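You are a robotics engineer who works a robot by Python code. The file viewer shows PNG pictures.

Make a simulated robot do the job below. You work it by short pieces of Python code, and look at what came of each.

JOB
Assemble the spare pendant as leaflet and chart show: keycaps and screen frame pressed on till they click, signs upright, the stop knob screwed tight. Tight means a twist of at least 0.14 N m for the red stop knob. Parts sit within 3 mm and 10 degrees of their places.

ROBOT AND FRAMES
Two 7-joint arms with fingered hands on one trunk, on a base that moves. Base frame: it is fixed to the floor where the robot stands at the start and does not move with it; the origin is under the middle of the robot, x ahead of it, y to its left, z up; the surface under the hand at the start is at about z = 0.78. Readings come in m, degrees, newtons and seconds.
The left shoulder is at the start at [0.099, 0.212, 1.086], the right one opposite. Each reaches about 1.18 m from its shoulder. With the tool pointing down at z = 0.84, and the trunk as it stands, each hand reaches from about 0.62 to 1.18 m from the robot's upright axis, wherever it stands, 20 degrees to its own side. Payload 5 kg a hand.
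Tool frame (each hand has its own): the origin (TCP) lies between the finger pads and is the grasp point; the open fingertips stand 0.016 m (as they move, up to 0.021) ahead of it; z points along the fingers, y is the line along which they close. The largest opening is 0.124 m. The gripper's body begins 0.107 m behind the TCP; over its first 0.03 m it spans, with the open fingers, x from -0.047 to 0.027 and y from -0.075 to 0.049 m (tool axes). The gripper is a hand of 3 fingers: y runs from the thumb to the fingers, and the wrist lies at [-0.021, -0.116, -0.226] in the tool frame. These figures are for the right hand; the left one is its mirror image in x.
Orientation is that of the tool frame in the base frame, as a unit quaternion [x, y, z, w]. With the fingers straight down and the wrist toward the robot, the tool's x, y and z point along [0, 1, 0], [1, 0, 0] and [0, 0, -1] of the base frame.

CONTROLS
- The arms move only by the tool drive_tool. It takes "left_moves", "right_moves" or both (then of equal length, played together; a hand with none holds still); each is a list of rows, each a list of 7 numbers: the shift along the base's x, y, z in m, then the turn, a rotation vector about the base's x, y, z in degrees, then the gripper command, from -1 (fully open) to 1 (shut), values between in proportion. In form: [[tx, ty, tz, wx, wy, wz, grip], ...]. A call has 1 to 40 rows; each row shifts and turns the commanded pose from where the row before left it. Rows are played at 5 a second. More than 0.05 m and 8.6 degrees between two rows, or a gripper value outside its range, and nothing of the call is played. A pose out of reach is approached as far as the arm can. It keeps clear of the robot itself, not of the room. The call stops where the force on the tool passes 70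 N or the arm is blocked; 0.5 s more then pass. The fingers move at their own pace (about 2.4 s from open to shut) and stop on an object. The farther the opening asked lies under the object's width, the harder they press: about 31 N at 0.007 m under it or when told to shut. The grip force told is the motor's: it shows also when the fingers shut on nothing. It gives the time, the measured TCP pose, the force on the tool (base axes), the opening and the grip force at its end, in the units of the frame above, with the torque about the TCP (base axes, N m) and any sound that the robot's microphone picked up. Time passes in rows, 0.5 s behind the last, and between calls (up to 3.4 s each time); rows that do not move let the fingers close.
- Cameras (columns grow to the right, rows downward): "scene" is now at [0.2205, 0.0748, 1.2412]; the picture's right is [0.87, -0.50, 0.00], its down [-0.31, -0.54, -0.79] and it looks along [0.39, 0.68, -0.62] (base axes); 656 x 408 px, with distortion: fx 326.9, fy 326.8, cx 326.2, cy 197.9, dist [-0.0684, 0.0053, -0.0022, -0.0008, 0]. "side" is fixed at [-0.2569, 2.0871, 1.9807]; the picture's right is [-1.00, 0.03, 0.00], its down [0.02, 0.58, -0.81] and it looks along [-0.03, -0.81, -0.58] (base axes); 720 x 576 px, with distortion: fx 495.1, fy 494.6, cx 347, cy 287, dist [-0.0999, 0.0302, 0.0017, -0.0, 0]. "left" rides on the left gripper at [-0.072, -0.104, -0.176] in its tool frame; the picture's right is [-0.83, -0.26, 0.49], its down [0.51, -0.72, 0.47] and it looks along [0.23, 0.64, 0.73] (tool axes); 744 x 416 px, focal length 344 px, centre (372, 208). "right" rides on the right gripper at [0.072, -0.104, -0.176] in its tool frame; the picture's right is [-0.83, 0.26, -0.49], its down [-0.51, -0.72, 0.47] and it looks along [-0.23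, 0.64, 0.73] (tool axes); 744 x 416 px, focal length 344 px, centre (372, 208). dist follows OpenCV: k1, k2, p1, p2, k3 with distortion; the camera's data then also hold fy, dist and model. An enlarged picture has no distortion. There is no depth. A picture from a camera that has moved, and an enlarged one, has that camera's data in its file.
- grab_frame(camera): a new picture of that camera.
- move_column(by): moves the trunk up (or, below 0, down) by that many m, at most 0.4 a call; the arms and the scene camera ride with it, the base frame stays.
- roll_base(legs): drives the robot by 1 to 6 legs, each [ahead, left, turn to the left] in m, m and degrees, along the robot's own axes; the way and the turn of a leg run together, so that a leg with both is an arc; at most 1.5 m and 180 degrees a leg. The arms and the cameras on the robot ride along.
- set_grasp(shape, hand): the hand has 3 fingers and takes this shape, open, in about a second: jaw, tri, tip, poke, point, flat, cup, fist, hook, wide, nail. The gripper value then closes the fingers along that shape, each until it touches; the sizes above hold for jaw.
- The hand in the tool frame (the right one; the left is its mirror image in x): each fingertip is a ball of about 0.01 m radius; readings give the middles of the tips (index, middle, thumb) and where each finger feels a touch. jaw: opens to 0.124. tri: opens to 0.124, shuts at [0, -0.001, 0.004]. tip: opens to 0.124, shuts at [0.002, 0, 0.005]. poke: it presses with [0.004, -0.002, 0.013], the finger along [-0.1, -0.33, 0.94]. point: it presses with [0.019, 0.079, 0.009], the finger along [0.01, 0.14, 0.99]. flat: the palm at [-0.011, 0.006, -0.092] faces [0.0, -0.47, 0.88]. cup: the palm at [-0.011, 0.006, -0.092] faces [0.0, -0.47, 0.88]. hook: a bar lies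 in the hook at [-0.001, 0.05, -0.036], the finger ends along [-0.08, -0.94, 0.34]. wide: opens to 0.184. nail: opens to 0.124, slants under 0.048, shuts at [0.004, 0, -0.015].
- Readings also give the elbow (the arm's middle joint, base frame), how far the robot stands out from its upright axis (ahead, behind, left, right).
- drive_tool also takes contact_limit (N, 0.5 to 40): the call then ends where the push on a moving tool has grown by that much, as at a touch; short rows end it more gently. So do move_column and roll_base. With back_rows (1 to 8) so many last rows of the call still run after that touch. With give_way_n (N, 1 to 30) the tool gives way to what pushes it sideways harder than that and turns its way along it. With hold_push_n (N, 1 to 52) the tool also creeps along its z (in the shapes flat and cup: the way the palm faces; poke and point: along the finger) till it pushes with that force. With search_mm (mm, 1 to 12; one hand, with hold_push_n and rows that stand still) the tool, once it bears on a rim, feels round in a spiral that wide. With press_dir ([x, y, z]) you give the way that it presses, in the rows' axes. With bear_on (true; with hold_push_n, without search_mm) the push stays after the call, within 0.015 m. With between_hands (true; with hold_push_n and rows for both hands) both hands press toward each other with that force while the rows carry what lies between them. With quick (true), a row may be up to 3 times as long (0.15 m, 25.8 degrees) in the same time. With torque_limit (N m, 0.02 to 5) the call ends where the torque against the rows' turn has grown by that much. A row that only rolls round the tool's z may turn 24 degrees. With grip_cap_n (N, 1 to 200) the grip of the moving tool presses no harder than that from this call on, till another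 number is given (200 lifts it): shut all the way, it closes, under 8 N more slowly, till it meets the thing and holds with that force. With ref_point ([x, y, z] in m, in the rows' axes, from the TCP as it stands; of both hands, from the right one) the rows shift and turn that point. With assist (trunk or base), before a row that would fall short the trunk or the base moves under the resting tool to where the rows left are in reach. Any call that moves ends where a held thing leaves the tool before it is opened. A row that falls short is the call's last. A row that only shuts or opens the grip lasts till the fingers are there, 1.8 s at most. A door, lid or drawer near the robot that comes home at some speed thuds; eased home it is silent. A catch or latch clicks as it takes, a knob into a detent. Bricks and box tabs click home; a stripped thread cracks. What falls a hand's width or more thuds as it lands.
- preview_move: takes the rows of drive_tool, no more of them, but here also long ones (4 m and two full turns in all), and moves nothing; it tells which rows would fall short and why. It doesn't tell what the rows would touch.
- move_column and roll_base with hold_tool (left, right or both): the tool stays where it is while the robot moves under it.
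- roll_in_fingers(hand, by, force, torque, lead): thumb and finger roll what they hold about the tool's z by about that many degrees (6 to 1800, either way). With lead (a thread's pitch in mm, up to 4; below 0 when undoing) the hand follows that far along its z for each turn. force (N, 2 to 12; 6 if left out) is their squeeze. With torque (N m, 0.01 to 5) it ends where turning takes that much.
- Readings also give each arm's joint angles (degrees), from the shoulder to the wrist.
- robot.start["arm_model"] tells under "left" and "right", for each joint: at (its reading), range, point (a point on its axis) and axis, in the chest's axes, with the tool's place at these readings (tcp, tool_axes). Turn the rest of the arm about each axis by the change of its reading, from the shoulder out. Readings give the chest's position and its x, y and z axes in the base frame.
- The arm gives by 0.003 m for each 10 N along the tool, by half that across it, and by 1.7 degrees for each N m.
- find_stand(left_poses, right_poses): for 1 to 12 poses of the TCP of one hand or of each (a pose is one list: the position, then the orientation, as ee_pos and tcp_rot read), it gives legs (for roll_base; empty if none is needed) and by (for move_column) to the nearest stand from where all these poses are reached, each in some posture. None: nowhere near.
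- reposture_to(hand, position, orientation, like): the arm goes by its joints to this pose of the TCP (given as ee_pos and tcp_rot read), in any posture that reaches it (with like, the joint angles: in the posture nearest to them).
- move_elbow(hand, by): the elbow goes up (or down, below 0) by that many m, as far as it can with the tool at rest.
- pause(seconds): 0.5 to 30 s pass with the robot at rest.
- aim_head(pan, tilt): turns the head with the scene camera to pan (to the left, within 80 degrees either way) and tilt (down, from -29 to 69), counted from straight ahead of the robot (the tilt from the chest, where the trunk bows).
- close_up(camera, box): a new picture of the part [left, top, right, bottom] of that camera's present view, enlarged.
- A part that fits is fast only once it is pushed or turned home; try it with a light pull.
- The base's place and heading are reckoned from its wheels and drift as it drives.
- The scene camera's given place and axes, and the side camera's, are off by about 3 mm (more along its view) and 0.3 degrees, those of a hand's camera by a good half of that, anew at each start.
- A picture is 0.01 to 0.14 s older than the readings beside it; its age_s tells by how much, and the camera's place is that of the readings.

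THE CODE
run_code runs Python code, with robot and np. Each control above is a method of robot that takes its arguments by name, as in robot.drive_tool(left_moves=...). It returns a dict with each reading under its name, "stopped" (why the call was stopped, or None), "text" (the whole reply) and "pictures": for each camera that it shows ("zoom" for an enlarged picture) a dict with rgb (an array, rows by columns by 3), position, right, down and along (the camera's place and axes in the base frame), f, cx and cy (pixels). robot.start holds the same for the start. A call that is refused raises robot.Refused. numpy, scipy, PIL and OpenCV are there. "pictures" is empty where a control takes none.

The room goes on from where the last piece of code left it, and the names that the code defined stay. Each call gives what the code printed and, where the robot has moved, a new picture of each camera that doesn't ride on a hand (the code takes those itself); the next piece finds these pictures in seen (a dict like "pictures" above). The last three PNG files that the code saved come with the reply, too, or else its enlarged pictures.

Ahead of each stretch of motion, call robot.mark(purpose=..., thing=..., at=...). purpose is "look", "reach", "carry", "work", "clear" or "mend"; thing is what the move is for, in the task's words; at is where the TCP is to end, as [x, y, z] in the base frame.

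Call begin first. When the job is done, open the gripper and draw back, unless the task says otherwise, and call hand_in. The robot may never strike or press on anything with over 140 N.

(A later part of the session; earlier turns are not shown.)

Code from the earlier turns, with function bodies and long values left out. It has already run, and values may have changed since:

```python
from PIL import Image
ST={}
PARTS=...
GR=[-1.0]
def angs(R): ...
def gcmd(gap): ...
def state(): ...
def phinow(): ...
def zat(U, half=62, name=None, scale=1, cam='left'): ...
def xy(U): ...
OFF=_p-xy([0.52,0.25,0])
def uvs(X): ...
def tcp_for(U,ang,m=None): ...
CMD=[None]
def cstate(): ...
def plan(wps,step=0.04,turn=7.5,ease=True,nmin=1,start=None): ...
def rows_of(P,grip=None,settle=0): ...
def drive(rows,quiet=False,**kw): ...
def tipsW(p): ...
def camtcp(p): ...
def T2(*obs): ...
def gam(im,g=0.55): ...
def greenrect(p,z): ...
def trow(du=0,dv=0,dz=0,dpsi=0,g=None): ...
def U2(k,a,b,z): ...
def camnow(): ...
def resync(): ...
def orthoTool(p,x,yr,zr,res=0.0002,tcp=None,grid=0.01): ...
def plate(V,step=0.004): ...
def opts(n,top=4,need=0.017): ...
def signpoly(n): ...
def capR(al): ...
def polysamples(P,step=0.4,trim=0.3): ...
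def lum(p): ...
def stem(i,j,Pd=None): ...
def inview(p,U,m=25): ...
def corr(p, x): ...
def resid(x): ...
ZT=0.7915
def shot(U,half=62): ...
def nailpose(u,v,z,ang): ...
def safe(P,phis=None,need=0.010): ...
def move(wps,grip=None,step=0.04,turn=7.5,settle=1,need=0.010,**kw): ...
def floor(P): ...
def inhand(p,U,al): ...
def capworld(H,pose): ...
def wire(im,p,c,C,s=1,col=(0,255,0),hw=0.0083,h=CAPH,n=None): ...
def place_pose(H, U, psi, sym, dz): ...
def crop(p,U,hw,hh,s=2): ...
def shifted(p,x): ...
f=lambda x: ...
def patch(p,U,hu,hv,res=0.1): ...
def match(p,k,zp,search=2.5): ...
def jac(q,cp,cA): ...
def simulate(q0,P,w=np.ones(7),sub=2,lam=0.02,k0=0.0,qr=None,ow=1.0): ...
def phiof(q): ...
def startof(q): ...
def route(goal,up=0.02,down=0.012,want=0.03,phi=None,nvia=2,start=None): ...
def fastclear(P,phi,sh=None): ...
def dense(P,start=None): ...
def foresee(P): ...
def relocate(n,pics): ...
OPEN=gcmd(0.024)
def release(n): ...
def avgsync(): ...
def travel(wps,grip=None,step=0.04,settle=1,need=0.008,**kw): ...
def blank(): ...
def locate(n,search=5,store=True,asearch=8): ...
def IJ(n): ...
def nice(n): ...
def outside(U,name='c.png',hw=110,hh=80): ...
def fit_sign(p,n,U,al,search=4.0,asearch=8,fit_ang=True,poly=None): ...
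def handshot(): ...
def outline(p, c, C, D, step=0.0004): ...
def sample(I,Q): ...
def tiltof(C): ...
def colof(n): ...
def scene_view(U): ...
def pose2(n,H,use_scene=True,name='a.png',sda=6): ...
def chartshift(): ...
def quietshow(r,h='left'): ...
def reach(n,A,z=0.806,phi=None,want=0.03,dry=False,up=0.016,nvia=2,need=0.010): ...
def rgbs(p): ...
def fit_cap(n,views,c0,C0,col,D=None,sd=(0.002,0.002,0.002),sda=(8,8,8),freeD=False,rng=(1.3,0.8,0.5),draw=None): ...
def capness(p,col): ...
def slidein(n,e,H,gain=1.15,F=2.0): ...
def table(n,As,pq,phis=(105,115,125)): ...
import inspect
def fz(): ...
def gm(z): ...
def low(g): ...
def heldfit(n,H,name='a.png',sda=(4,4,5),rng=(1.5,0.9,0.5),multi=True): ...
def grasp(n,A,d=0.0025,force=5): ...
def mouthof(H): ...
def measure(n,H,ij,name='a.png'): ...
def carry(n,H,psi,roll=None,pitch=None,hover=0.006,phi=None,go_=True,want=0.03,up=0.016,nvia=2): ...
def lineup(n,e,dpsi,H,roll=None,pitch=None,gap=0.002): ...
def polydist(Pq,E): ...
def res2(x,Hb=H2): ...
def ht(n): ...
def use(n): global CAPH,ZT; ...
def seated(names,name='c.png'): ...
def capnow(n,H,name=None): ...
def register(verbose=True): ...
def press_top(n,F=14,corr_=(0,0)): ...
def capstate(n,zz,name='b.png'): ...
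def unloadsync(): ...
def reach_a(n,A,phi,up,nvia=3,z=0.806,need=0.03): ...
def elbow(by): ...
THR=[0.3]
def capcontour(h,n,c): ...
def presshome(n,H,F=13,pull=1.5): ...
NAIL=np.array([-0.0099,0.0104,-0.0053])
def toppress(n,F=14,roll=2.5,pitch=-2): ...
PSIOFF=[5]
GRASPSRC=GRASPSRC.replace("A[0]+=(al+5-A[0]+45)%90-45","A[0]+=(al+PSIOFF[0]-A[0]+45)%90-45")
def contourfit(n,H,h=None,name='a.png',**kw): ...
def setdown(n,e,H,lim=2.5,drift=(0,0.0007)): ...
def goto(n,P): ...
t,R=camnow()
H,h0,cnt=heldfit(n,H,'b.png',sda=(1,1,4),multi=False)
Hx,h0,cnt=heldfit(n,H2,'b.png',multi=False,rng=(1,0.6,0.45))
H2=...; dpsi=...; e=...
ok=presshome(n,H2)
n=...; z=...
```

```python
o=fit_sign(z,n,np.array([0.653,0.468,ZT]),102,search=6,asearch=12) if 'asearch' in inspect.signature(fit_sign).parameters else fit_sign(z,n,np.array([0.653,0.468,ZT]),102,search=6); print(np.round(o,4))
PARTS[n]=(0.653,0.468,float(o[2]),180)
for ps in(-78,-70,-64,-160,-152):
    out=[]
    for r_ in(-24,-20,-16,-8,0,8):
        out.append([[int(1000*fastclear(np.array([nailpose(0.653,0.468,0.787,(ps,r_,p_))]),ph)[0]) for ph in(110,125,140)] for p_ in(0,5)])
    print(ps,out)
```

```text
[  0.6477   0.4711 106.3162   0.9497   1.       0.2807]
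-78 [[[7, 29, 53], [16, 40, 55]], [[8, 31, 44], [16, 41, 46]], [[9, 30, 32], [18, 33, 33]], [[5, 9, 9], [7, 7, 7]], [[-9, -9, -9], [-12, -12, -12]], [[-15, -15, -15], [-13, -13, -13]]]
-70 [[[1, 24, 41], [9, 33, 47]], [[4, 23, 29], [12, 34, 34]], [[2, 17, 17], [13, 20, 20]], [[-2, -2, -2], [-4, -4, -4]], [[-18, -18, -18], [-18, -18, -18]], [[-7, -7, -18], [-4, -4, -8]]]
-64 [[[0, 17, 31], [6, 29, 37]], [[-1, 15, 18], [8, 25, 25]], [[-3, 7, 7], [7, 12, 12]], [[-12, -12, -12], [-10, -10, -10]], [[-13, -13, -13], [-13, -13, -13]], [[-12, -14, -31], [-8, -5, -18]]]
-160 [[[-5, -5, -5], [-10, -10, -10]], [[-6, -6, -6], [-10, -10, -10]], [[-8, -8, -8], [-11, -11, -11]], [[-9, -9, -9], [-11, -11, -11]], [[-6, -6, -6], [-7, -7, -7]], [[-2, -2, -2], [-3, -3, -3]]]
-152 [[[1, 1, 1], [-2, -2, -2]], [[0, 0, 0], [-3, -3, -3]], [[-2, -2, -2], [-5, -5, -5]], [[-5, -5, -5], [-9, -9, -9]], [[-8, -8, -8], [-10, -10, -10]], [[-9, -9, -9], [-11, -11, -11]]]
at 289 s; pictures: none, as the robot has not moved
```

```python
A=(-76,-20,4)
P,k=reach_a(n,A,128,0.016,nvia=3); 
Q=simulate(ST['left_joint angles'],dense(P),sub=1); print(np.round(Q[1::4]).astype(int),[round(phiof(q)) for q in Q[1::4]])
for ph in(110,118,125,135): print(ph,np.round(fastclear(P,ph)*1000))
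```

```text
[[0.555, 0.256, 0.872, -85.504, -7.625, 4.0], [0.599, 0.319, 0.869, -83.854, -12.101, 4.0], [0.631, 0.39, 0.863, -81.318, -15.997, 4.0]] [34. 55. 50. 35. 37. 37. 34. 46. 44. 20.  9.] 9 [34. 53. 48. 35. 37. 37. 34. 46. 58. 47. 44.]
[[  94   50 -115  122   77  -34  -14]
 [  98   55 -113  117   98  -39  -33]
 [  96   57 -110  107  112  -47  -48]
 [  95   59 -107   97  121  -54  -57]
 [  92   59 -106   87  127  -59  -64]
 [  88   57 -106   81  130  -59  -69]] [103, 104, 104, 105, 107, 109]
110 [34. 55. 50. 35. 37. 37. 34. 46. 58. 40. 29.]
118 [34. 55. 50. 35. 37. 37. 34. 46. 58. 47. 42.]
125 [34. 54. 49. 35. 37. 37. 34. 46. 58. 47. 44.]
135 [34. 50. 46. 35. 37. 37. 34. 46. 58. 47. 44.]
at 289 s; pictures: none, as the robot has not moved
```

```python
k=8
robot.mark(purpose='reach',thing=nice(n),at=[float(x) for x in xy([*PARTS[n][:2],0.783])])
r=drive(rows_of(P[:k],[GR[0]]*2+[OPEN]*(k-2),0))
elbow(float(np.clip(np.radians(131-phinow())*0.28,0.03,0.15)))
P2=P[k:]; c,ph=foresee(P2); assert c>0.025
r=drive(rows_of(P2,None,2))
o,p=locate(n,5,False,asearch=8); Image.fromarray(gam(p['rgb'],0.7)).save('a.png')
z=zat([0.62,0.52,0.93],half=70,cam='side'); Image.fromarray(gam(z['rgb'],0.8)).save('b.png')
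seated(['blue+'])
```

```text
t 290.9  [0.6388 0.4167 0.8578] F [ 0.7  0.1 -0.2] gap 0.0214 gf 0.2
   angs [-79.9 -17.1   3.9] err [-0.7  1.8  1.1] q [93, 59, -106, 92, 124, -56, -61] phi 106 [0.046, 0.277, 0.105]
t 292.7  [0.6387 0.4162 0.8579] F [-0.3 -0.3  0.1] gap 0.0214 gf 0.0
phi 132 [0.1234, 0.7947, 1.3888] [  0.6387   0.4162   0.8579 -79.905  -17.4019   4.1135]
rows 3 phi now 132 sim [133 134] clear mm [58 47 44] min 44 q end [ 109   48 -143   80  158  -49  -85]
t 294.2  [0.6545 0.468  0.8013] F [0.5 0.  0. ] gap 0.0214 gf 0.2
   angs [-76.  -20.1   4.1] err [-0.1  1.2  2.1] q [101, 53, -128, 80, 144, -52, -76] phi 123 [0.047, 0.345, 0.087]
blue- [652.7 466.6  93.5] score [0.36 0.47]
  seated blue+ [ 0.01 -0.23] deg 0.2 score 0.96
at 294 s; pictures: scene, side, a.png, b.png, c.png
```

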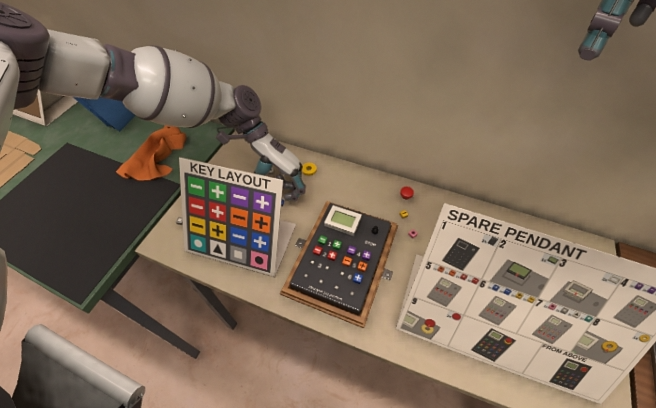

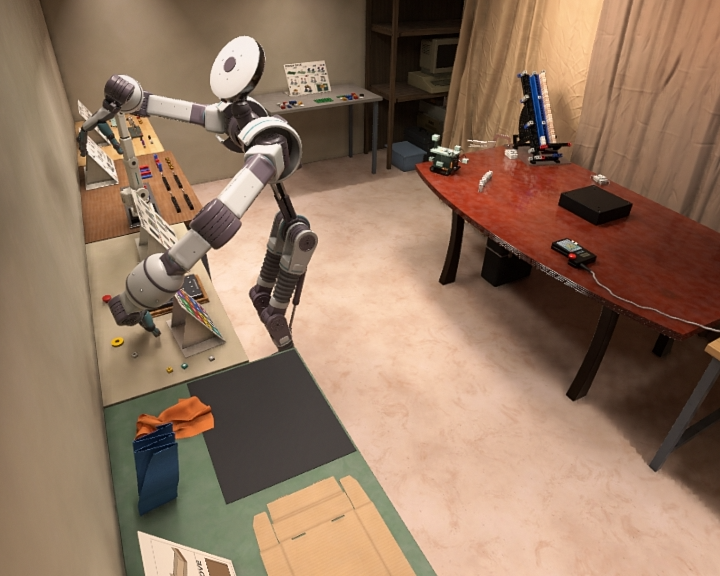

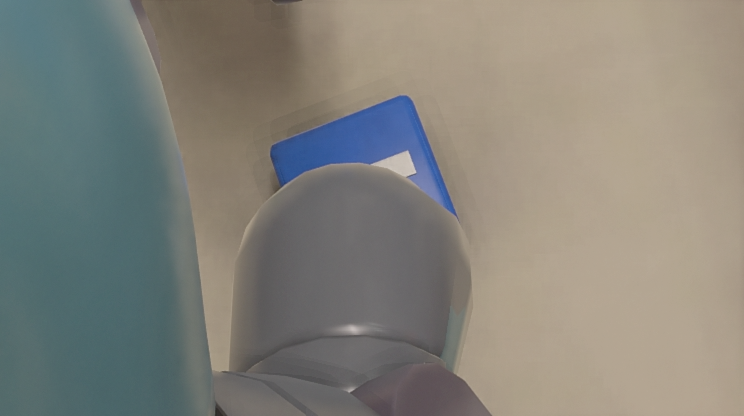

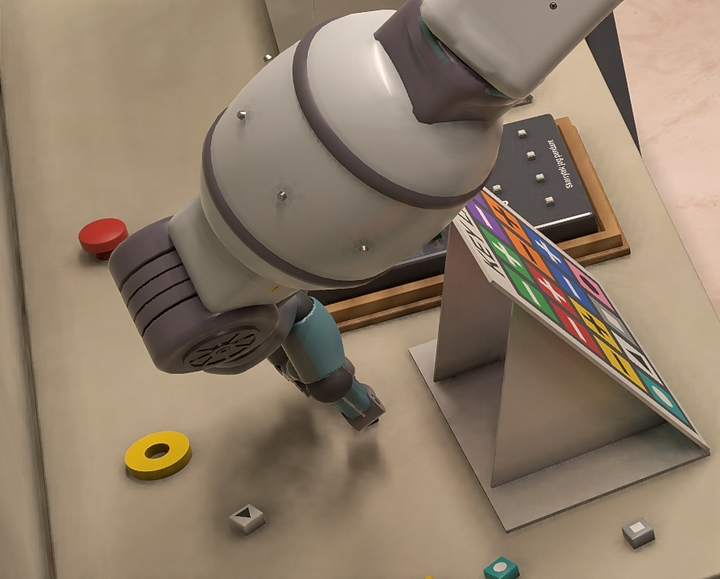

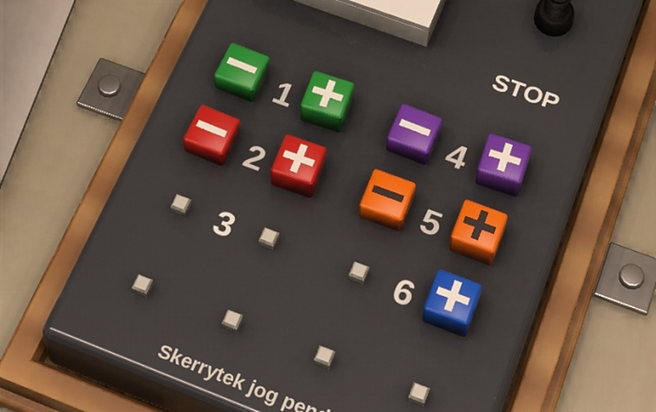

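```python
def locate2(n,name='b.png',sd=0.004):
    u,v,al,sym=PARTS[n]; h=handshot()
    c,C,_,cnt=fit_cap(n,[h],xy([u,v,ZT]),capR(al),colof(n),sd=(sd,sd,1e-5),sda=(.01,.01,6),draw=name,rng=(3,2,1.3,0.8,0.5))
    U=uvs(c); dd=uvs(C[:,1]+OFF); a=np.degrees(np.arctan2(dd[1],dd[0])); print(n,'outline',np.round(U*1000,1),round(a,1),cnt)
    return np.array([U[0],U[1],a,1,1,0]),h
o,h=locate2(n); print(np.round(state(),4))
```

```text
blue- outline [652.5 467.7 789.6] 105.7 [36, 26]
[  0.6545   0.468    0.8013 -75.9964 -20.0595   4.0872]
at 294 s; pictures: b.png
```

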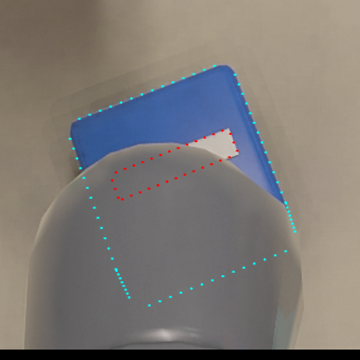

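```python
def loc(n,search,asearch):
    o,p=locate(n,search,False,asearch=asearch)
    if o[3]<0.75 or n in('pink','teal'):
        o2,p2=locate2(n,None); return o2,p2
    return o,p
GRASPSRC=GRASPSRC.replace("locate(n,4,False,asearch=6)","loc(n,4,6)").replace("locate(n,3,False,asearch=4)","loc(n,3,4)").replace("H,h0,cnt=contourfit(n,H,sda=(2,2,6),starts=((0,0),)) if colof(n) is not None else heldfit","H,h0,cnt=heldfit"); exec(GRASPSRC)
PSIOFF[0]=-1.5
H=grasp(n,A,0.0024); PSIOFF[0]=5; print(np.round(angs(capR(0)@H[1].T),1),ST['left_touch'],phinow())
w=carry(n,H,0,roll=-8,pitch=1,phi=110,go_=False,nvia=3)
```

```text
blue- [652.7 466.3  95.4] score [0.33 0.32]
blue- outline [652.5 467.7 789.6] 105.6 [36, 26]
t 295.2  [0.6548 0.4657 0.7795] F [ 0.1 -0.  -0.2] gap 0.0214 gf 0.0
blue- [652.3 466.2 105.2] score [0.99 1.  ]
  off mm [-1.   0.8  1. ] tool [-1.1 -1.  -0.6]
t 296.5  [0.6553 0.4658 0.7798] F [-0.2 -0.   0.4] gap 0.0114 gf 5.1
  held [-5.8 -2.2 -8.4] [np.float64(100.2), np.float64(2.6)] [92, 69] z samples [779.3 779.5 779.7 779.8]
[-175.1  -21.     6.8] [[0.0002, 0.0068, -0.0067], None, [0.0015, -0.0095, -0.0093]] 121.04229533592718
[[0.648, 0.396, 0.862, -60.975, -17.338, 3.368], [0.607, 0.291, 0.894, -36.505, -12.857, 2.579], [0.55, 0.28, 0.87, -15.726, -10.687, 1.789]] [ 0.5109  0.241   0.8291  5.1184 -8.      1.    ]
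rows 15 phi now 121 sim [120 118 120 129 129 125 125 125] clear mm [34 46 47 36 39 30 30 29 30 40 57 70 67 70 78] min 28 q end [ 110   37 -147  139  164   72  -40]
at 296 s; pictures: scene, side, a.png
```

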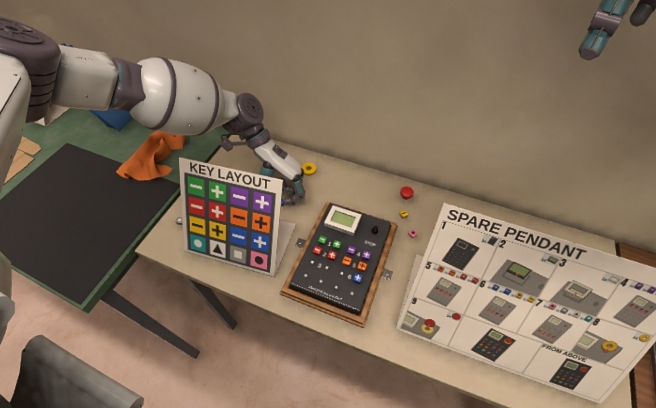

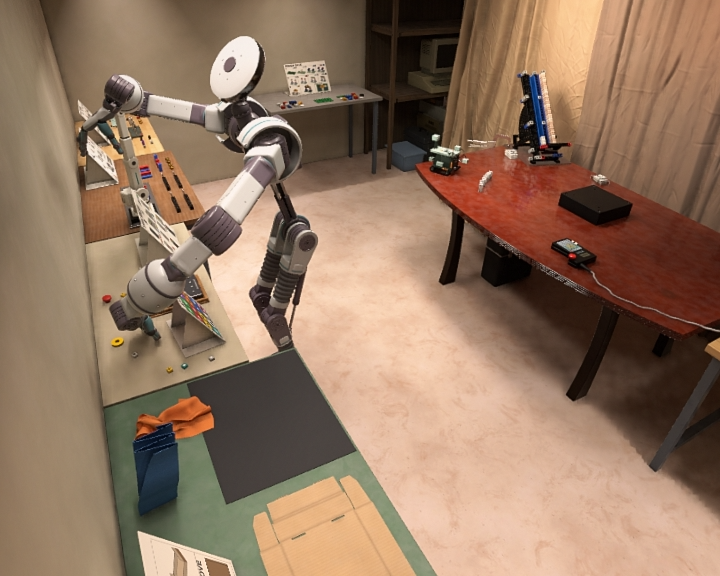

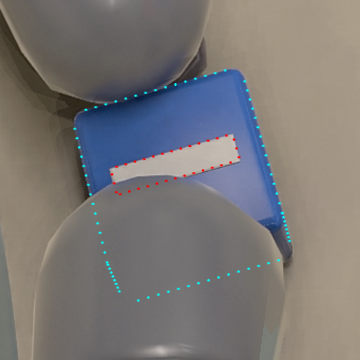

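```python
P=plan(w,0.035); rows=rows_of(P,None,0); pv=robot.preview_move(left_moves=rows); print(pv['text'],[k for k in pv])
Q=simulate(ST['left_joint angles'],dense(P),sub=1); print(np.round(Q[1::2]).astype(int))
for k0 in(0.02,0.05):
    Q=simulate(ST['left_joint angles'],dense(P),sub=1,k0=k0,qr=np.array([76,55,-100,110,60,-50,20.])); print(k0,[round(phiof(q)) for q in Q[1::2]],np.round(Q[1::2,5]).astype(int))
```

```text
every row is in reach
left fingertips at the last pose, as now bent (base frame): [[0.386, 0.432, 0.842], [0.359, 0.443, 0.889], [0.357, 0.418, 0.845]] ['stopped', 'text', 'every row is in reach', 'left fingertips at the last pose, as now bent (base frame)', 'pictures']
[[  99   54 -124   80  142  -53  -75]
 [ 102   56 -125   85  140  -50  -69]
 [ 106   58 -127   92  138  -44  -61]
 [ 109   58 -130   98  135  -36  -52]
 [ 114   58 -135  104  130  -27  -40]
 [ 121   54 -144  110  124  -17  -26]
 [ 134   43 -147  118  118    1   -7]
 [ 141   38 -147  129  143   14  -26]
 [ 137   41 -147  131  164   22  -48]
 [ 133   44 -147  135  164   34  -53]
 [ 127   45 -147  137  164   44  -53]
 [ 122   43 -147  139  164   54  -49]
 [ 117   40 -147  141  164   65  -44]
 [ 111   37 -147  140  164   72  -40]
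 [ 110   37 -147  139  164   72  -40]]
0.02 [119, 116, 114, 112, 112, 114, 117, 112, 107, 104, 102, 99, 95, 92, 91] [-54 -52 -46 -39 -32 -25 -20 -25 -33 -40 -48 -58 -68 -76 -75]
0.05 [116, 112, 108, 106, 105, 104, 103, 101, 99, 97, 95, 92, 88, 84, 84] [-55 -54 -49 -43 -38 -33 -31 -34 -38 -44 -51 -60 -70 -77 -76]
at 296 s; pictures: scene, side
```

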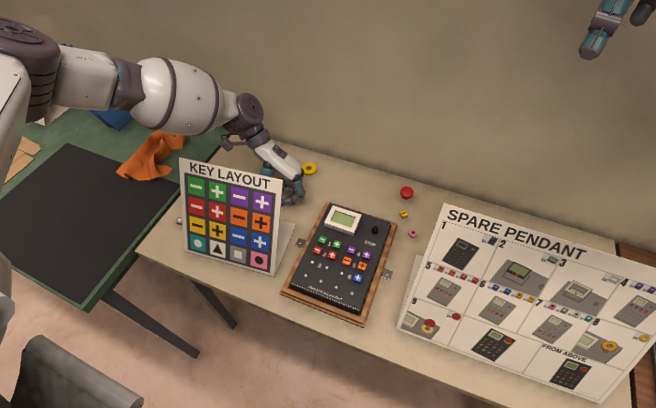

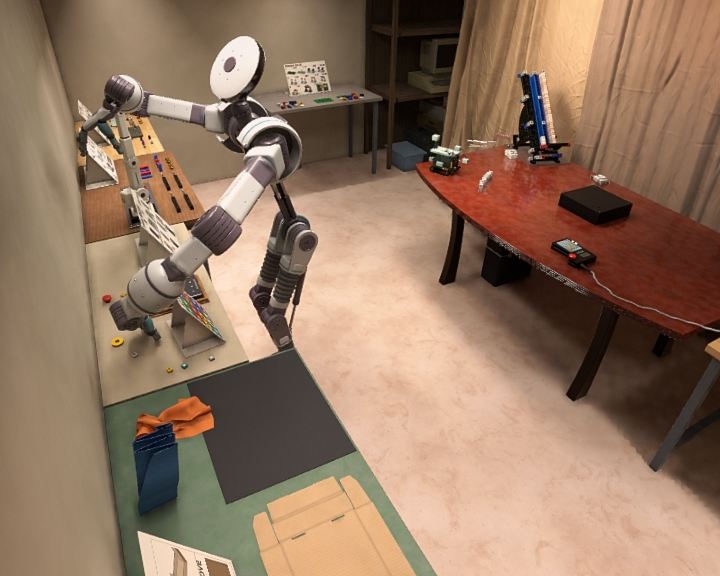

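```python
ph=np.array([phiof(q) for q in Q]); print(np.round(fastclear(dense(P),ph)[1::2]*1000)); assert fastclear(dense(P),ph).min()>0.015
robot.mark(purpose='carry',thing=nice(n),at=[float(x) for x in xy(P[-1][:3])])
r=drive(rows_of(P,None,2)); THR[0]=0.1
t_=H[1]; e,dpsi,H2=measure(n,H,IJ(n)); print(ST['left_touch'])
```

```text
[38. 46. 47. 36. 39. 30. 30. 29. 30. 40. 57. 70. 67. 70. 78.]
t 300.4  [0.512  0.2424 0.8271] F [-0.2 -0.  -0. ] gap 0.0099 gf 4.6
   angs [ 4.8 -7.6  0.9] err [ 1.1  1.3 -2. ] q [74, 54, -106, 135, 9, -74, 105] phi 92 [0.101, 0.136, 0.282]
cap [508.5 237.2 837.1 179.5] tilt 16.0 in hand [-6.4 -3.3 -8.4] (119, 57, 0.1, 0.68) marks 15 | mouth to stem mm [ -1.22  -3.84 -14.23] turn 0.7 level at [-17.9  13.4]
[[0.0011, 0.0073, -0.0058], None, [-0.0002, -0.0099, -0.0063]]
at 300 s; pictures: scene, side, a.png
```

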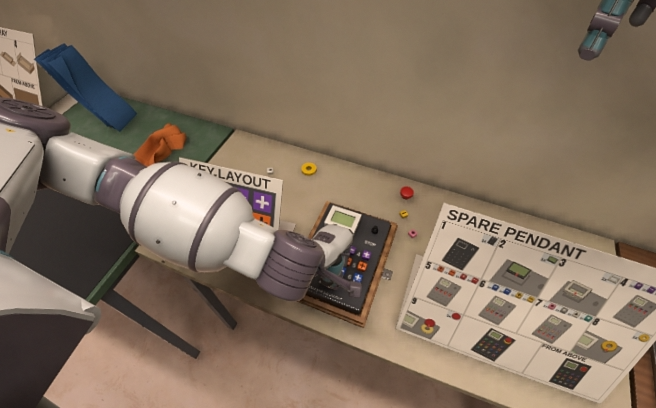

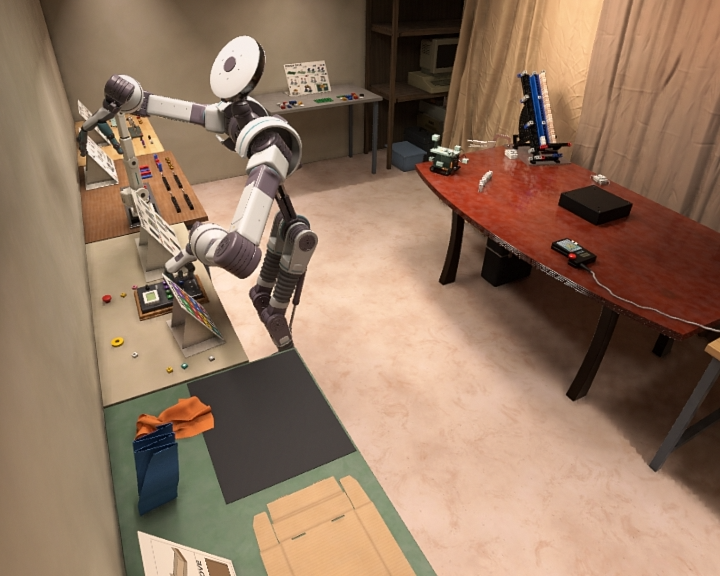

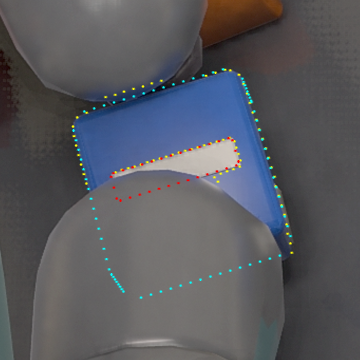

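```python
Hs=(H2[0]+np.array([0.0004,0.0006,0.001]),H[1])
Hx,h0,cnt=heldfit(n,Hs,'b.png',multi=False,sda=(6,6,5),rng=(1.2,0.7,0.45)); print(np.round(Hx[0]*1000,1),cnt,np.round(angs(capR(0)@Hx[1].T),1),np.round(mouthof(Hx)*1000,1))
h=handshot(); I=capness(h,colof(n)); Image.fromarray(np.hstack([gam(h['rgb'],0.6)[:,220:520],np.repeat(np.clip(I*400,0,255).astype(np.uint8)[:,220:520,None],3,2)])).resize((1200,832),Image.LANCZOS).save('a.png')
```

```text
[-6.1 -2.8 -7.4] [92, 58] [-174.1  -19.2   11.5] [-2.8 -0.8  2. ]
at 300 s; pictures: b.png, a.png
```

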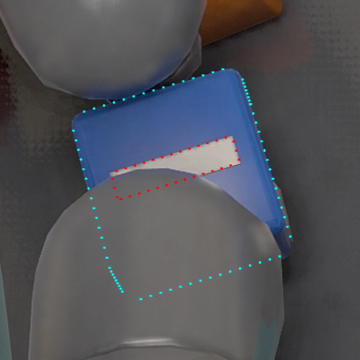

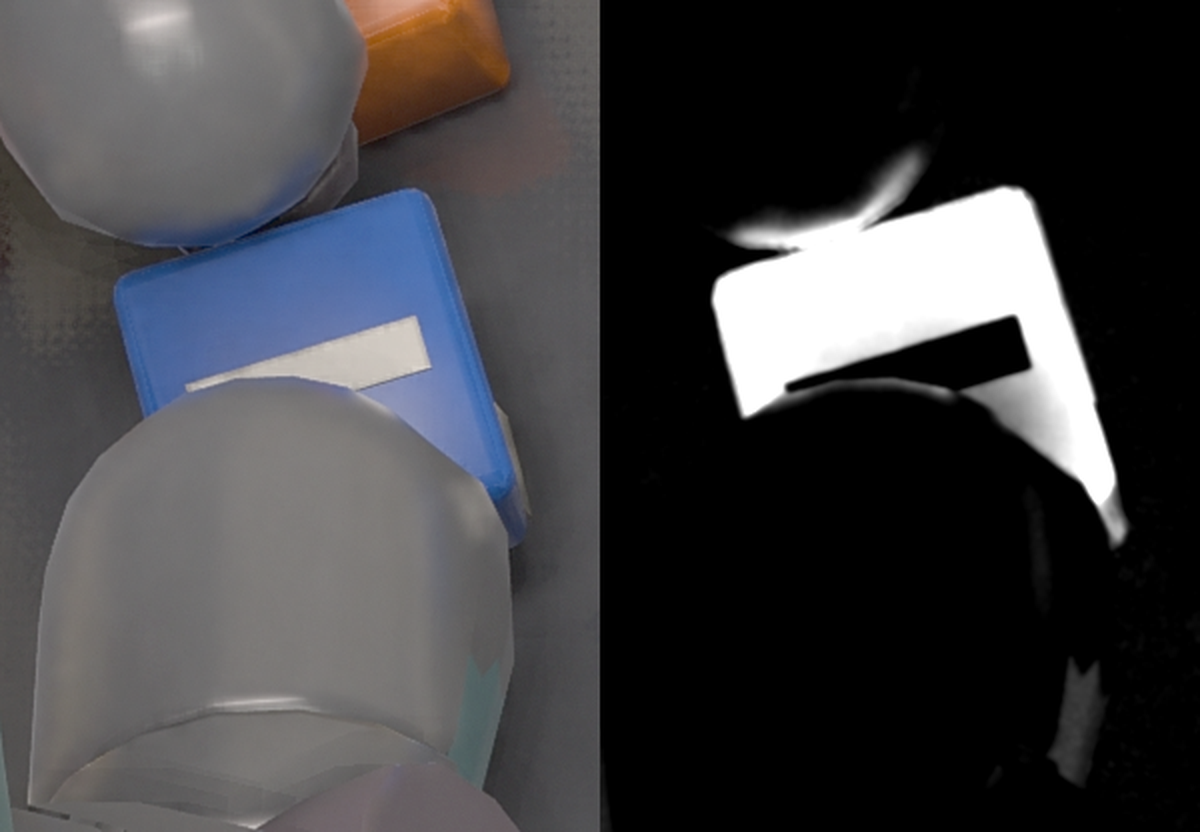

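```python
FIT=['edge']
def capnow(n,H,name=None):
    if colof(n) is None or FIT[0]=='edge': H2,h,cnt=heldfit(n,H,name,multi=False,sda=(6,6,5),rng=(1.2,0.7,0.45))
    else: H2,h,cnt=contourfit(n,H,name=name)
    U,al,tilt=capworld(H2,h['raw'])
    print('cap',np.round([U[0]*1000,U[1]*1000,U[2]*1000,al],1),'tilt %.1f'%tilt,'in hand',np.round(H2[0]*1000,1),cnt,end=' ')
    return U,al,H2,h
H2=(Hx[0]-np.array([0.00024,0.00036,0.0006]),Hx[1]); e,dpsi,H2=measure(n,H2,IJ(n))
e,dpsi,H2=lineup(n,e,dpsi,H2,roll=-16,pitch=3,gap=0.0025); print(np.round(state(),4),ST['left_joint angles'])
```

```text
cap [ 508.6  237.2  836.7 -179.5] tilt 15.5 in hand [-6.3 -3.1 -8. ] [91, 58] marks 15 | mouth to stem mm [ -1.    -4.05 -13.8 ] turn -0.3 level at [-19.3  11.2]
t 301.4  [0.5092 0.2375 0.8254] F [-0.  -0.7  0.4] gap 0.0099 gf 5.1
cap [ 507.4  234.2  835.1 -179. ] tilt 8.8 in hand [-6.3 -3.1 -8. ] [91, 56] marks 16 | mouth to stem mm [  0.75   0.27 -12.71] turn -0.8 level at [-19.4  11. ]
[  0.5092   0.2375   0.8254   4.5232 -16.029    2.6211] [73.0, 58.9, -105.1, 135.0, 7.8, -63.7, 108.4]
at 301 s; pictures: scene, side, a.png
```

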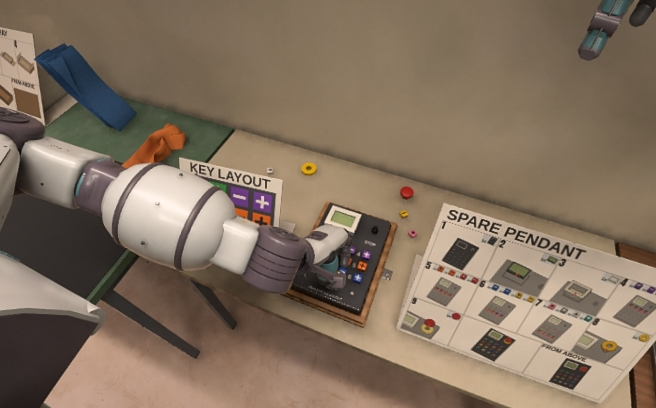

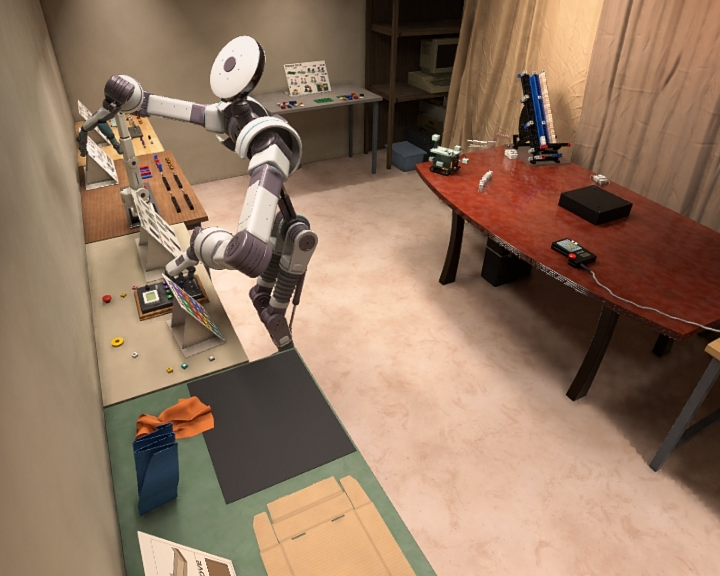

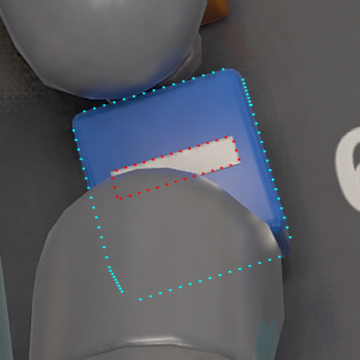

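```python
e,dpsi,H2=setdown(n,e,H2,lim=2.0); print(ST['left_touch'],ST['left_wrist_torque'])
```

```text
t 303.3 stopped in row 7 (left hand): the force on the tool changed  [0.5103 0.2382 0.8232] F [-0.3  0.8 -1.1] gap 0.01 gf 5.2
cap [ 508.   235.3  831.7 -178.3] tilt 9.3 in hand [-6.3 -3.2 -8. ] [93, 53] marks 16 | mouth to stem mm [-0.42 -0.09 -8.9 ] turn -1.5 level at [-18.8  11.8]
[[0.0003, 0.008, -0.0071], None, [-0.0006, -0.0116, -0.007]] [0.0, -0.05, 0.01]
at 303 s; pictures: scene, side, a.png
```

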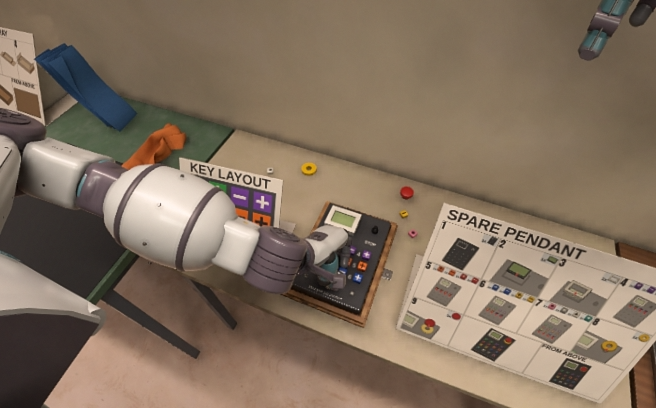

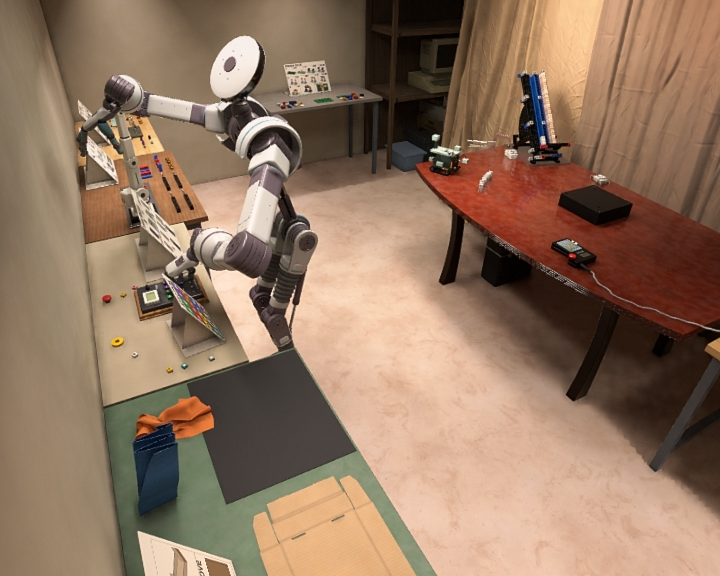

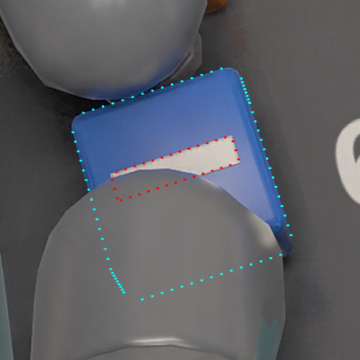

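```python
r=drive([trow(dz=0.0003,g=gcmd(0.0135))],quiet=True); capstate(n,0.007,'a.png'); print(ST['left_touch'])
```

```text
t 303.9  [0.5103 0.2381 0.8232] F [-0.5  0.1  0.6] gap 0.0115 gf 0.0
  cap normal deg [ 0.1 -0.2] [107, 68] mouth depth if on axis -3.29 left over [ 0.04 -0.15]
[[-0.0032, 0.02, -0.0069], None, None]
at 304 s; pictures: scene, side, a.png
```

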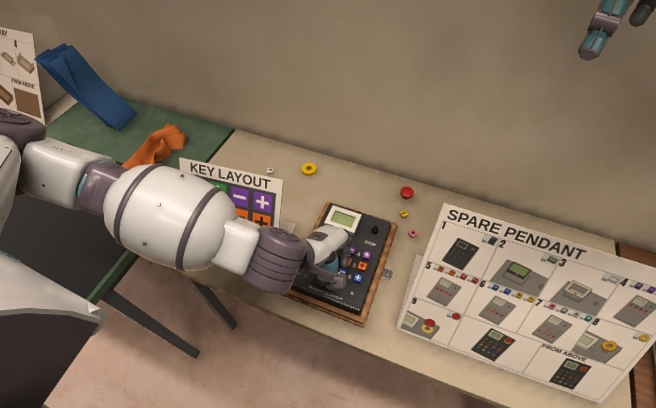

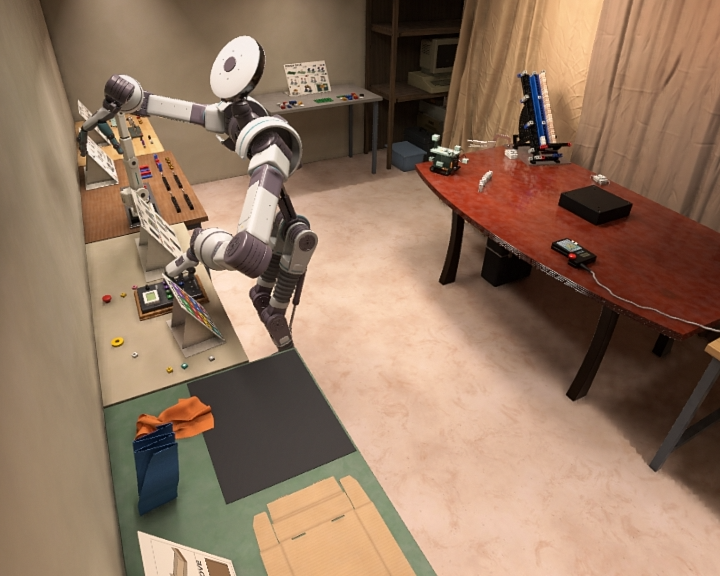

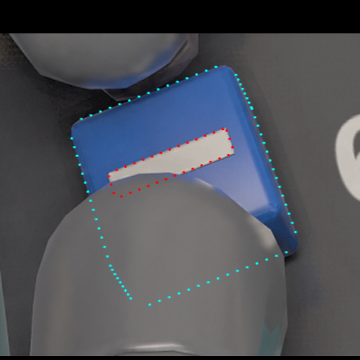

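```python
def toppress(n,F=14,roll=2.5,pitch=-2):
    d,k=register(False); f=max(fz(),0) if fz()>2 else 0; t,R=camnow(); CMD[0]=(t-[0,0,0.00047*f],R); s=cstate()
    goal=np.array(tcp_for(stem(*IJ(n))+d+[0,0,ht(n)-0.0028+0.0028],[s[3],max(roll,min(s[4],6)),min(pitch,s[5])],NAIL))
    assert fastclear(np.array([goal]),phinow()).min()>0.008
    robot.mark(purpose='work',thing=nice(n),at=[float(x) for x in xy(goal[:3]-[0,0,0.004])])
    g=gcmd(0.013); shut=GR[0]>0.9; GR[0]=g; a=s.copy(); a[2]+=0.00047*f*0.8; mid=s+(goal-s)*0.1; mid[2]=max(goal[2]+0.0005,s[2]+0.004)
    m=max(2,int(np.ceil(np.linalg.norm(goal[3:]-mid[3:])/7.5)))
    r=drive(rows_of(np.array([a]*((2 if f else 1) if shut else 0)+[mid]+[mid+(goal-mid)*(i+1)/m for i in range(m)]),None,1),quiet=True); CMD[0]=None
    d,k=register(False); t,R=camnow(); off=uvs(t+R@NAIL)-stem(*IJ(n))-d; print('  nail rel stem',np.round(off*1000,1)); assert np.hypot(*off[:2])<0.005
    return press_top(n,F,-off[:2]*0.8-[0.0002,-0.0004])
print(toppress(n)); capstate(n,ht(n)-0.004,'a.png')
```

```text
t 305.4  [0.4972 0.2431 0.8275] F [-0.   1.   0.2] gap 0.0134 gf 0.1
  nail rel stem [-0.4  0.4 10.6]
t 307.3  [0.4991 0.2427 0.8232] F [ 2.   1.2 13.6] gap 0.0128 gf 0.1 heard: snap
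  touch [-0.0112, 0.0095, -0.0049] rel stem [ 0.6 -1.4  5.1] mean force [1.36, 1.88, 13.62]
True
  cap normal deg [ 0.6 -0.2] [128, 66] mouth depth if on axis -4.69 left over [ 0.08 -0.11]
at 307 s; pictures: scene, side, a.png
```

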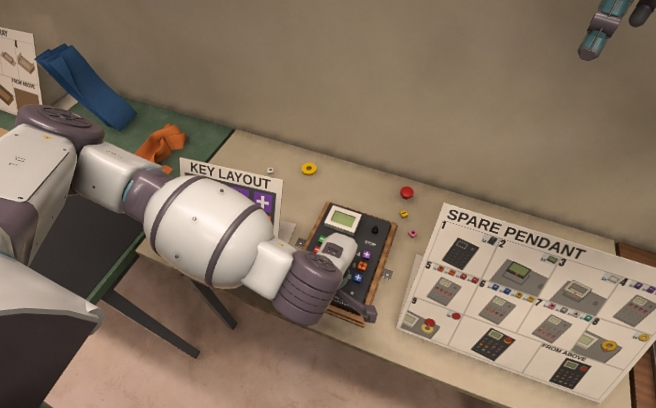

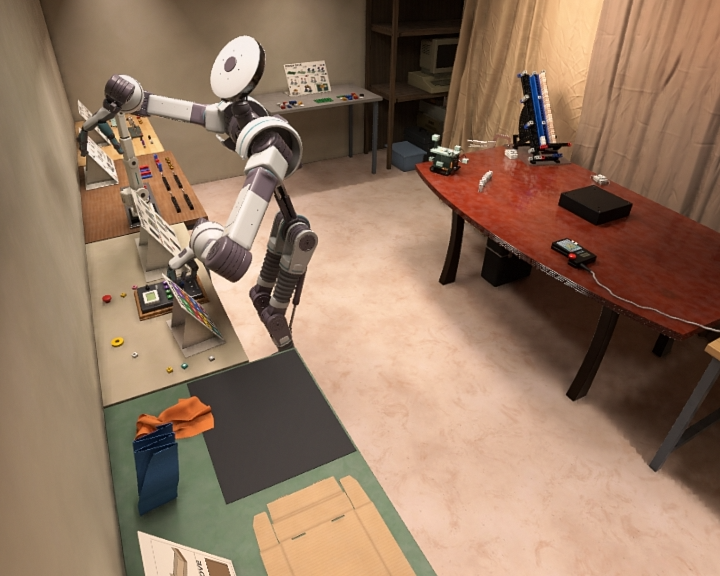

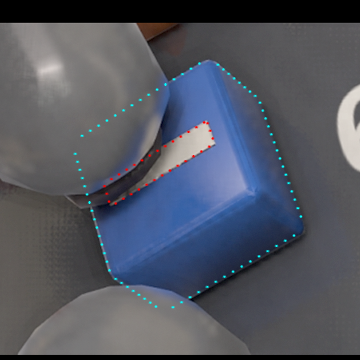

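```python
pre=unloadsync()
n='yellow+'; use(n); print(PARTS[n]); PARTS[n]=(0.6435,0.679,16.3,90)
z=zat([0.60,0.68,0.785],half=32,cam='side'); Image.fromarray(gam(z['rgb'],0.8)).save('a.png')
print(np.round(fit_sign(z,n,np.array([0.6435,0.679,ZT]),16.3,search=8),4))
table(n,[(-69,r_,p_) for r_ in(-8,-4,0,4) for p_ in(0,4)]+[(21,0,0),(21,-8,0)],[0],phis=(90,100,110,120))
```

```text
(0.643, 0.676, 15, 90)
[ 0.6351  0.6826 17.3806  0.9514  1.     -0.1008]
yellow+ [-69, -8, 0] [80, 80, 80, 80] place {0: [66, 66]}
yellow+ [-69, -8, 4] [79, 79, 79, 79] place {0: [64, 64]}
yellow+ [-69, -4, 0] [79, 79, 79, 79] place {0: [73, 73]}
yellow+ [-69, -4, 4] [78, 78, 78, 78] place {0: [72, 72]}
yellow+ [-69, 0, 0] [77, 77, 77, 77] place {0: [79, 79]}
yellow+ [-69, 0, 4] [77, 77, 77, 77] place {0: [80, 80]}
yellow+ [-69, 4, 0] [75, 75, 75, 75] place {0: [82, 82]}
yellow+ [-69, 4, 4] [75, 75, 75, 75] place {0: [83, 83]}
yellow+ [21, 0, 0] [-18, -15, -12, -12] place {0: [79, 79]}
yellow+ [21, -8, 0] [-13, -13, -13, -13] place {0: [66, 66]}
at 307 s; pictures: a.png
```

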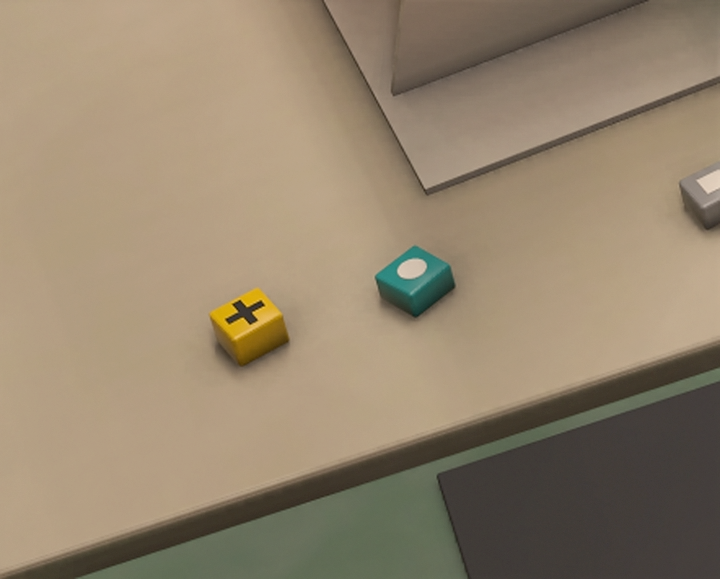

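```python
PARTS[n]=(0.642,0.679,17,90); A=(-68,0,2)
RS=inspect.getsource(route).replace("start=None):","start=None,init=None):").replace("; v0[:,2]=np.maximum(v0[:,2],floor(v0)+0.003)","; v0[:,2]=np.maximum(v0[:,2],floor(v0)+0.003)\n    if init is not None: v0=np.array(init,float); nvia=len(v0)").replace("np.linspace(0,t[-1],28)","np.linspace(0,t[-1],36)"); exec(RS)
wps=route(nailpose(0.642,0.679,0.806,A),up=0.016+pre,down=0.02,phi=92,want=0.035,init=[(0.60,0.28,0.88,-25,0,0),(0.70,0.40,0.90,-58,0,1),(0.70,0.58,0.87,-69,-3,2)]); print(np.round(wps,3)[1:-2].tolist())
P=plan(wps,0.04); foresee(P)
```

```text
[[0.598, 0.278, 0.884, -22.621, 0.199, 0.0], [0.686, 0.405, 0.898, -51.338, -0.08, 1.0], [0.684, 0.576, 0.863, -64.856, -2.775, 2.0]]
rows 18 phi now 88 sim [ 88  94  99 105 111 110 111 112 116] clear mm [67 62 77 86 63 40 35 41 59 67 65 59 52 47 57 80 83 80] min 34 q end [  90   73 -111   78  138  -47  -93]
at 307 s; pictures: none, as the robot has not moved
```

```python
o=goto(n,P); seated(['blue-'])
p=robot.grab_frame(camera='left')['pictures']['left']; Image.fromarray(gam(p['rgb'],0.7)).save('b.png')
```

```text
t 311.5  [0.6446 0.6766 0.8032] F [ 0.1 -0.3 -0.4] gap 0.0238 gf 0.0
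   angs [-68.1   0.6   2.4] err [-1.3 -2.   3.1] q [88, 73, -108, 79, 135, -46, -91] phi 116 [0.079, 0.533, 0.173]
yellow+ [643.4 679.6  16.4] score [0.39 0.33]
  seated blue- [-0.06 -0.17] deg 5.1 score 0.96
at 312 s; pictures: scene, side, a.png, c.png, b.png
```

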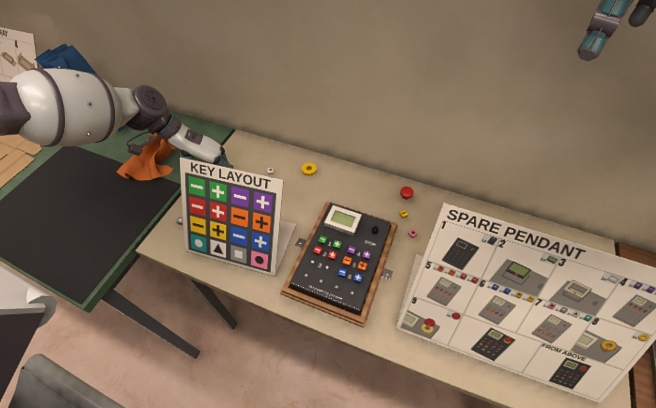

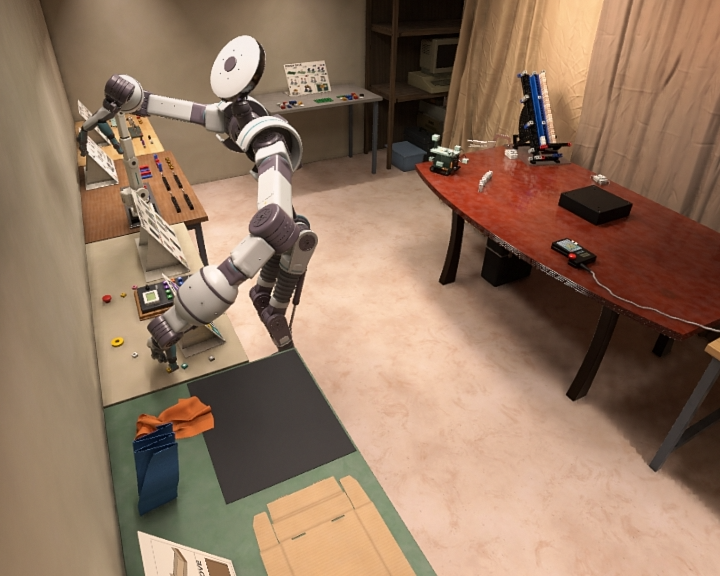

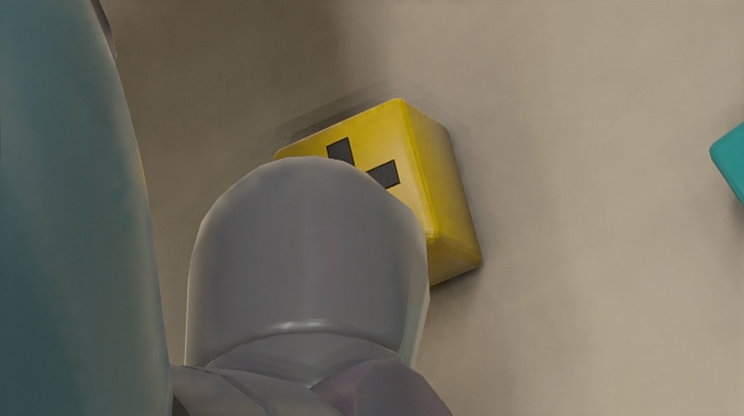

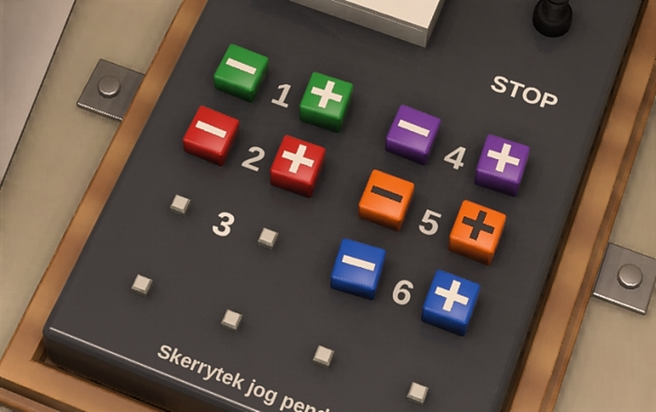

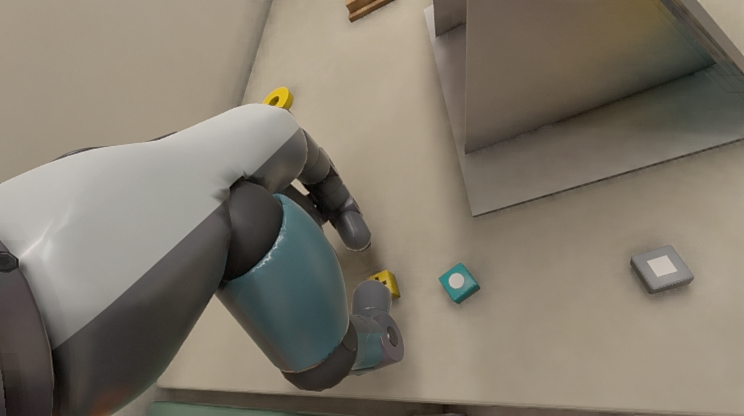

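```python
print(PARTS['teal'],PARTS['grey'],PARTS['tri'],PARTS['pink'])
def survey(nn,U,al,name):
    use(nn); ph=shot([U[0],U[1],ZT],50); o=fit_sign(ph,nn,np.array([U[0],U[1],ZT]),al,search=7,fit_ang=nn not in('pink','teal')); print(nn,'sign',np.round(o,4))
    if nn in('pink','teal'): o[2]=al
    ph.pop('occ',None)
    c,C,Dx,cnt=fit_cap(nn,[ph],xy([o[0],o[1],ZT]),capR(o[2]),colof(nn),sd=(.002,.002,1e-5),sda=(.01,.01,12),freeD=True,draw=name,rng=(3,2,1.3,0.8,0.5))
    dd=uvs(C[:,1]+OFF); print('  ',np.round(uvs(c),4),np.degrees(np.arctan2(dd[1],dd[0])).round(1),{k:round(float(v)*1000,2) for k,v in Dx.items()},cnt); use(n)
survey('teal',(0.593,0.679),25,'a.png'); survey('grey',(0.499,0.682),6,'b.png')
```

```text
(0.593, 0.679, 25, 90) (0.499, 0.682, 6, 90) (0.745, 0.547, 113, 360) (np.float64(0.6914635642823194), np.float64(0.11182407006967553), np.float64(-33.0), 90)
teal sign [ 0.5929  0.6816 25.      0.9799  1.     -0.0541]
   [0.593  0.6817 0.7906] 30.5 {'w': 16.39, 'h': 10.62, 'r': 0.96} [172, 24]
grey sign [ 0.4992  0.6848 12.9721  0.6842  1.     -0.2687]
   [0.4993 0.685  0.7906] 13.4 {'w': 16.46, 'h': 10.36, 'r': 0.35} [201, 95]
at 312 s; pictures: a.png, b.png
```

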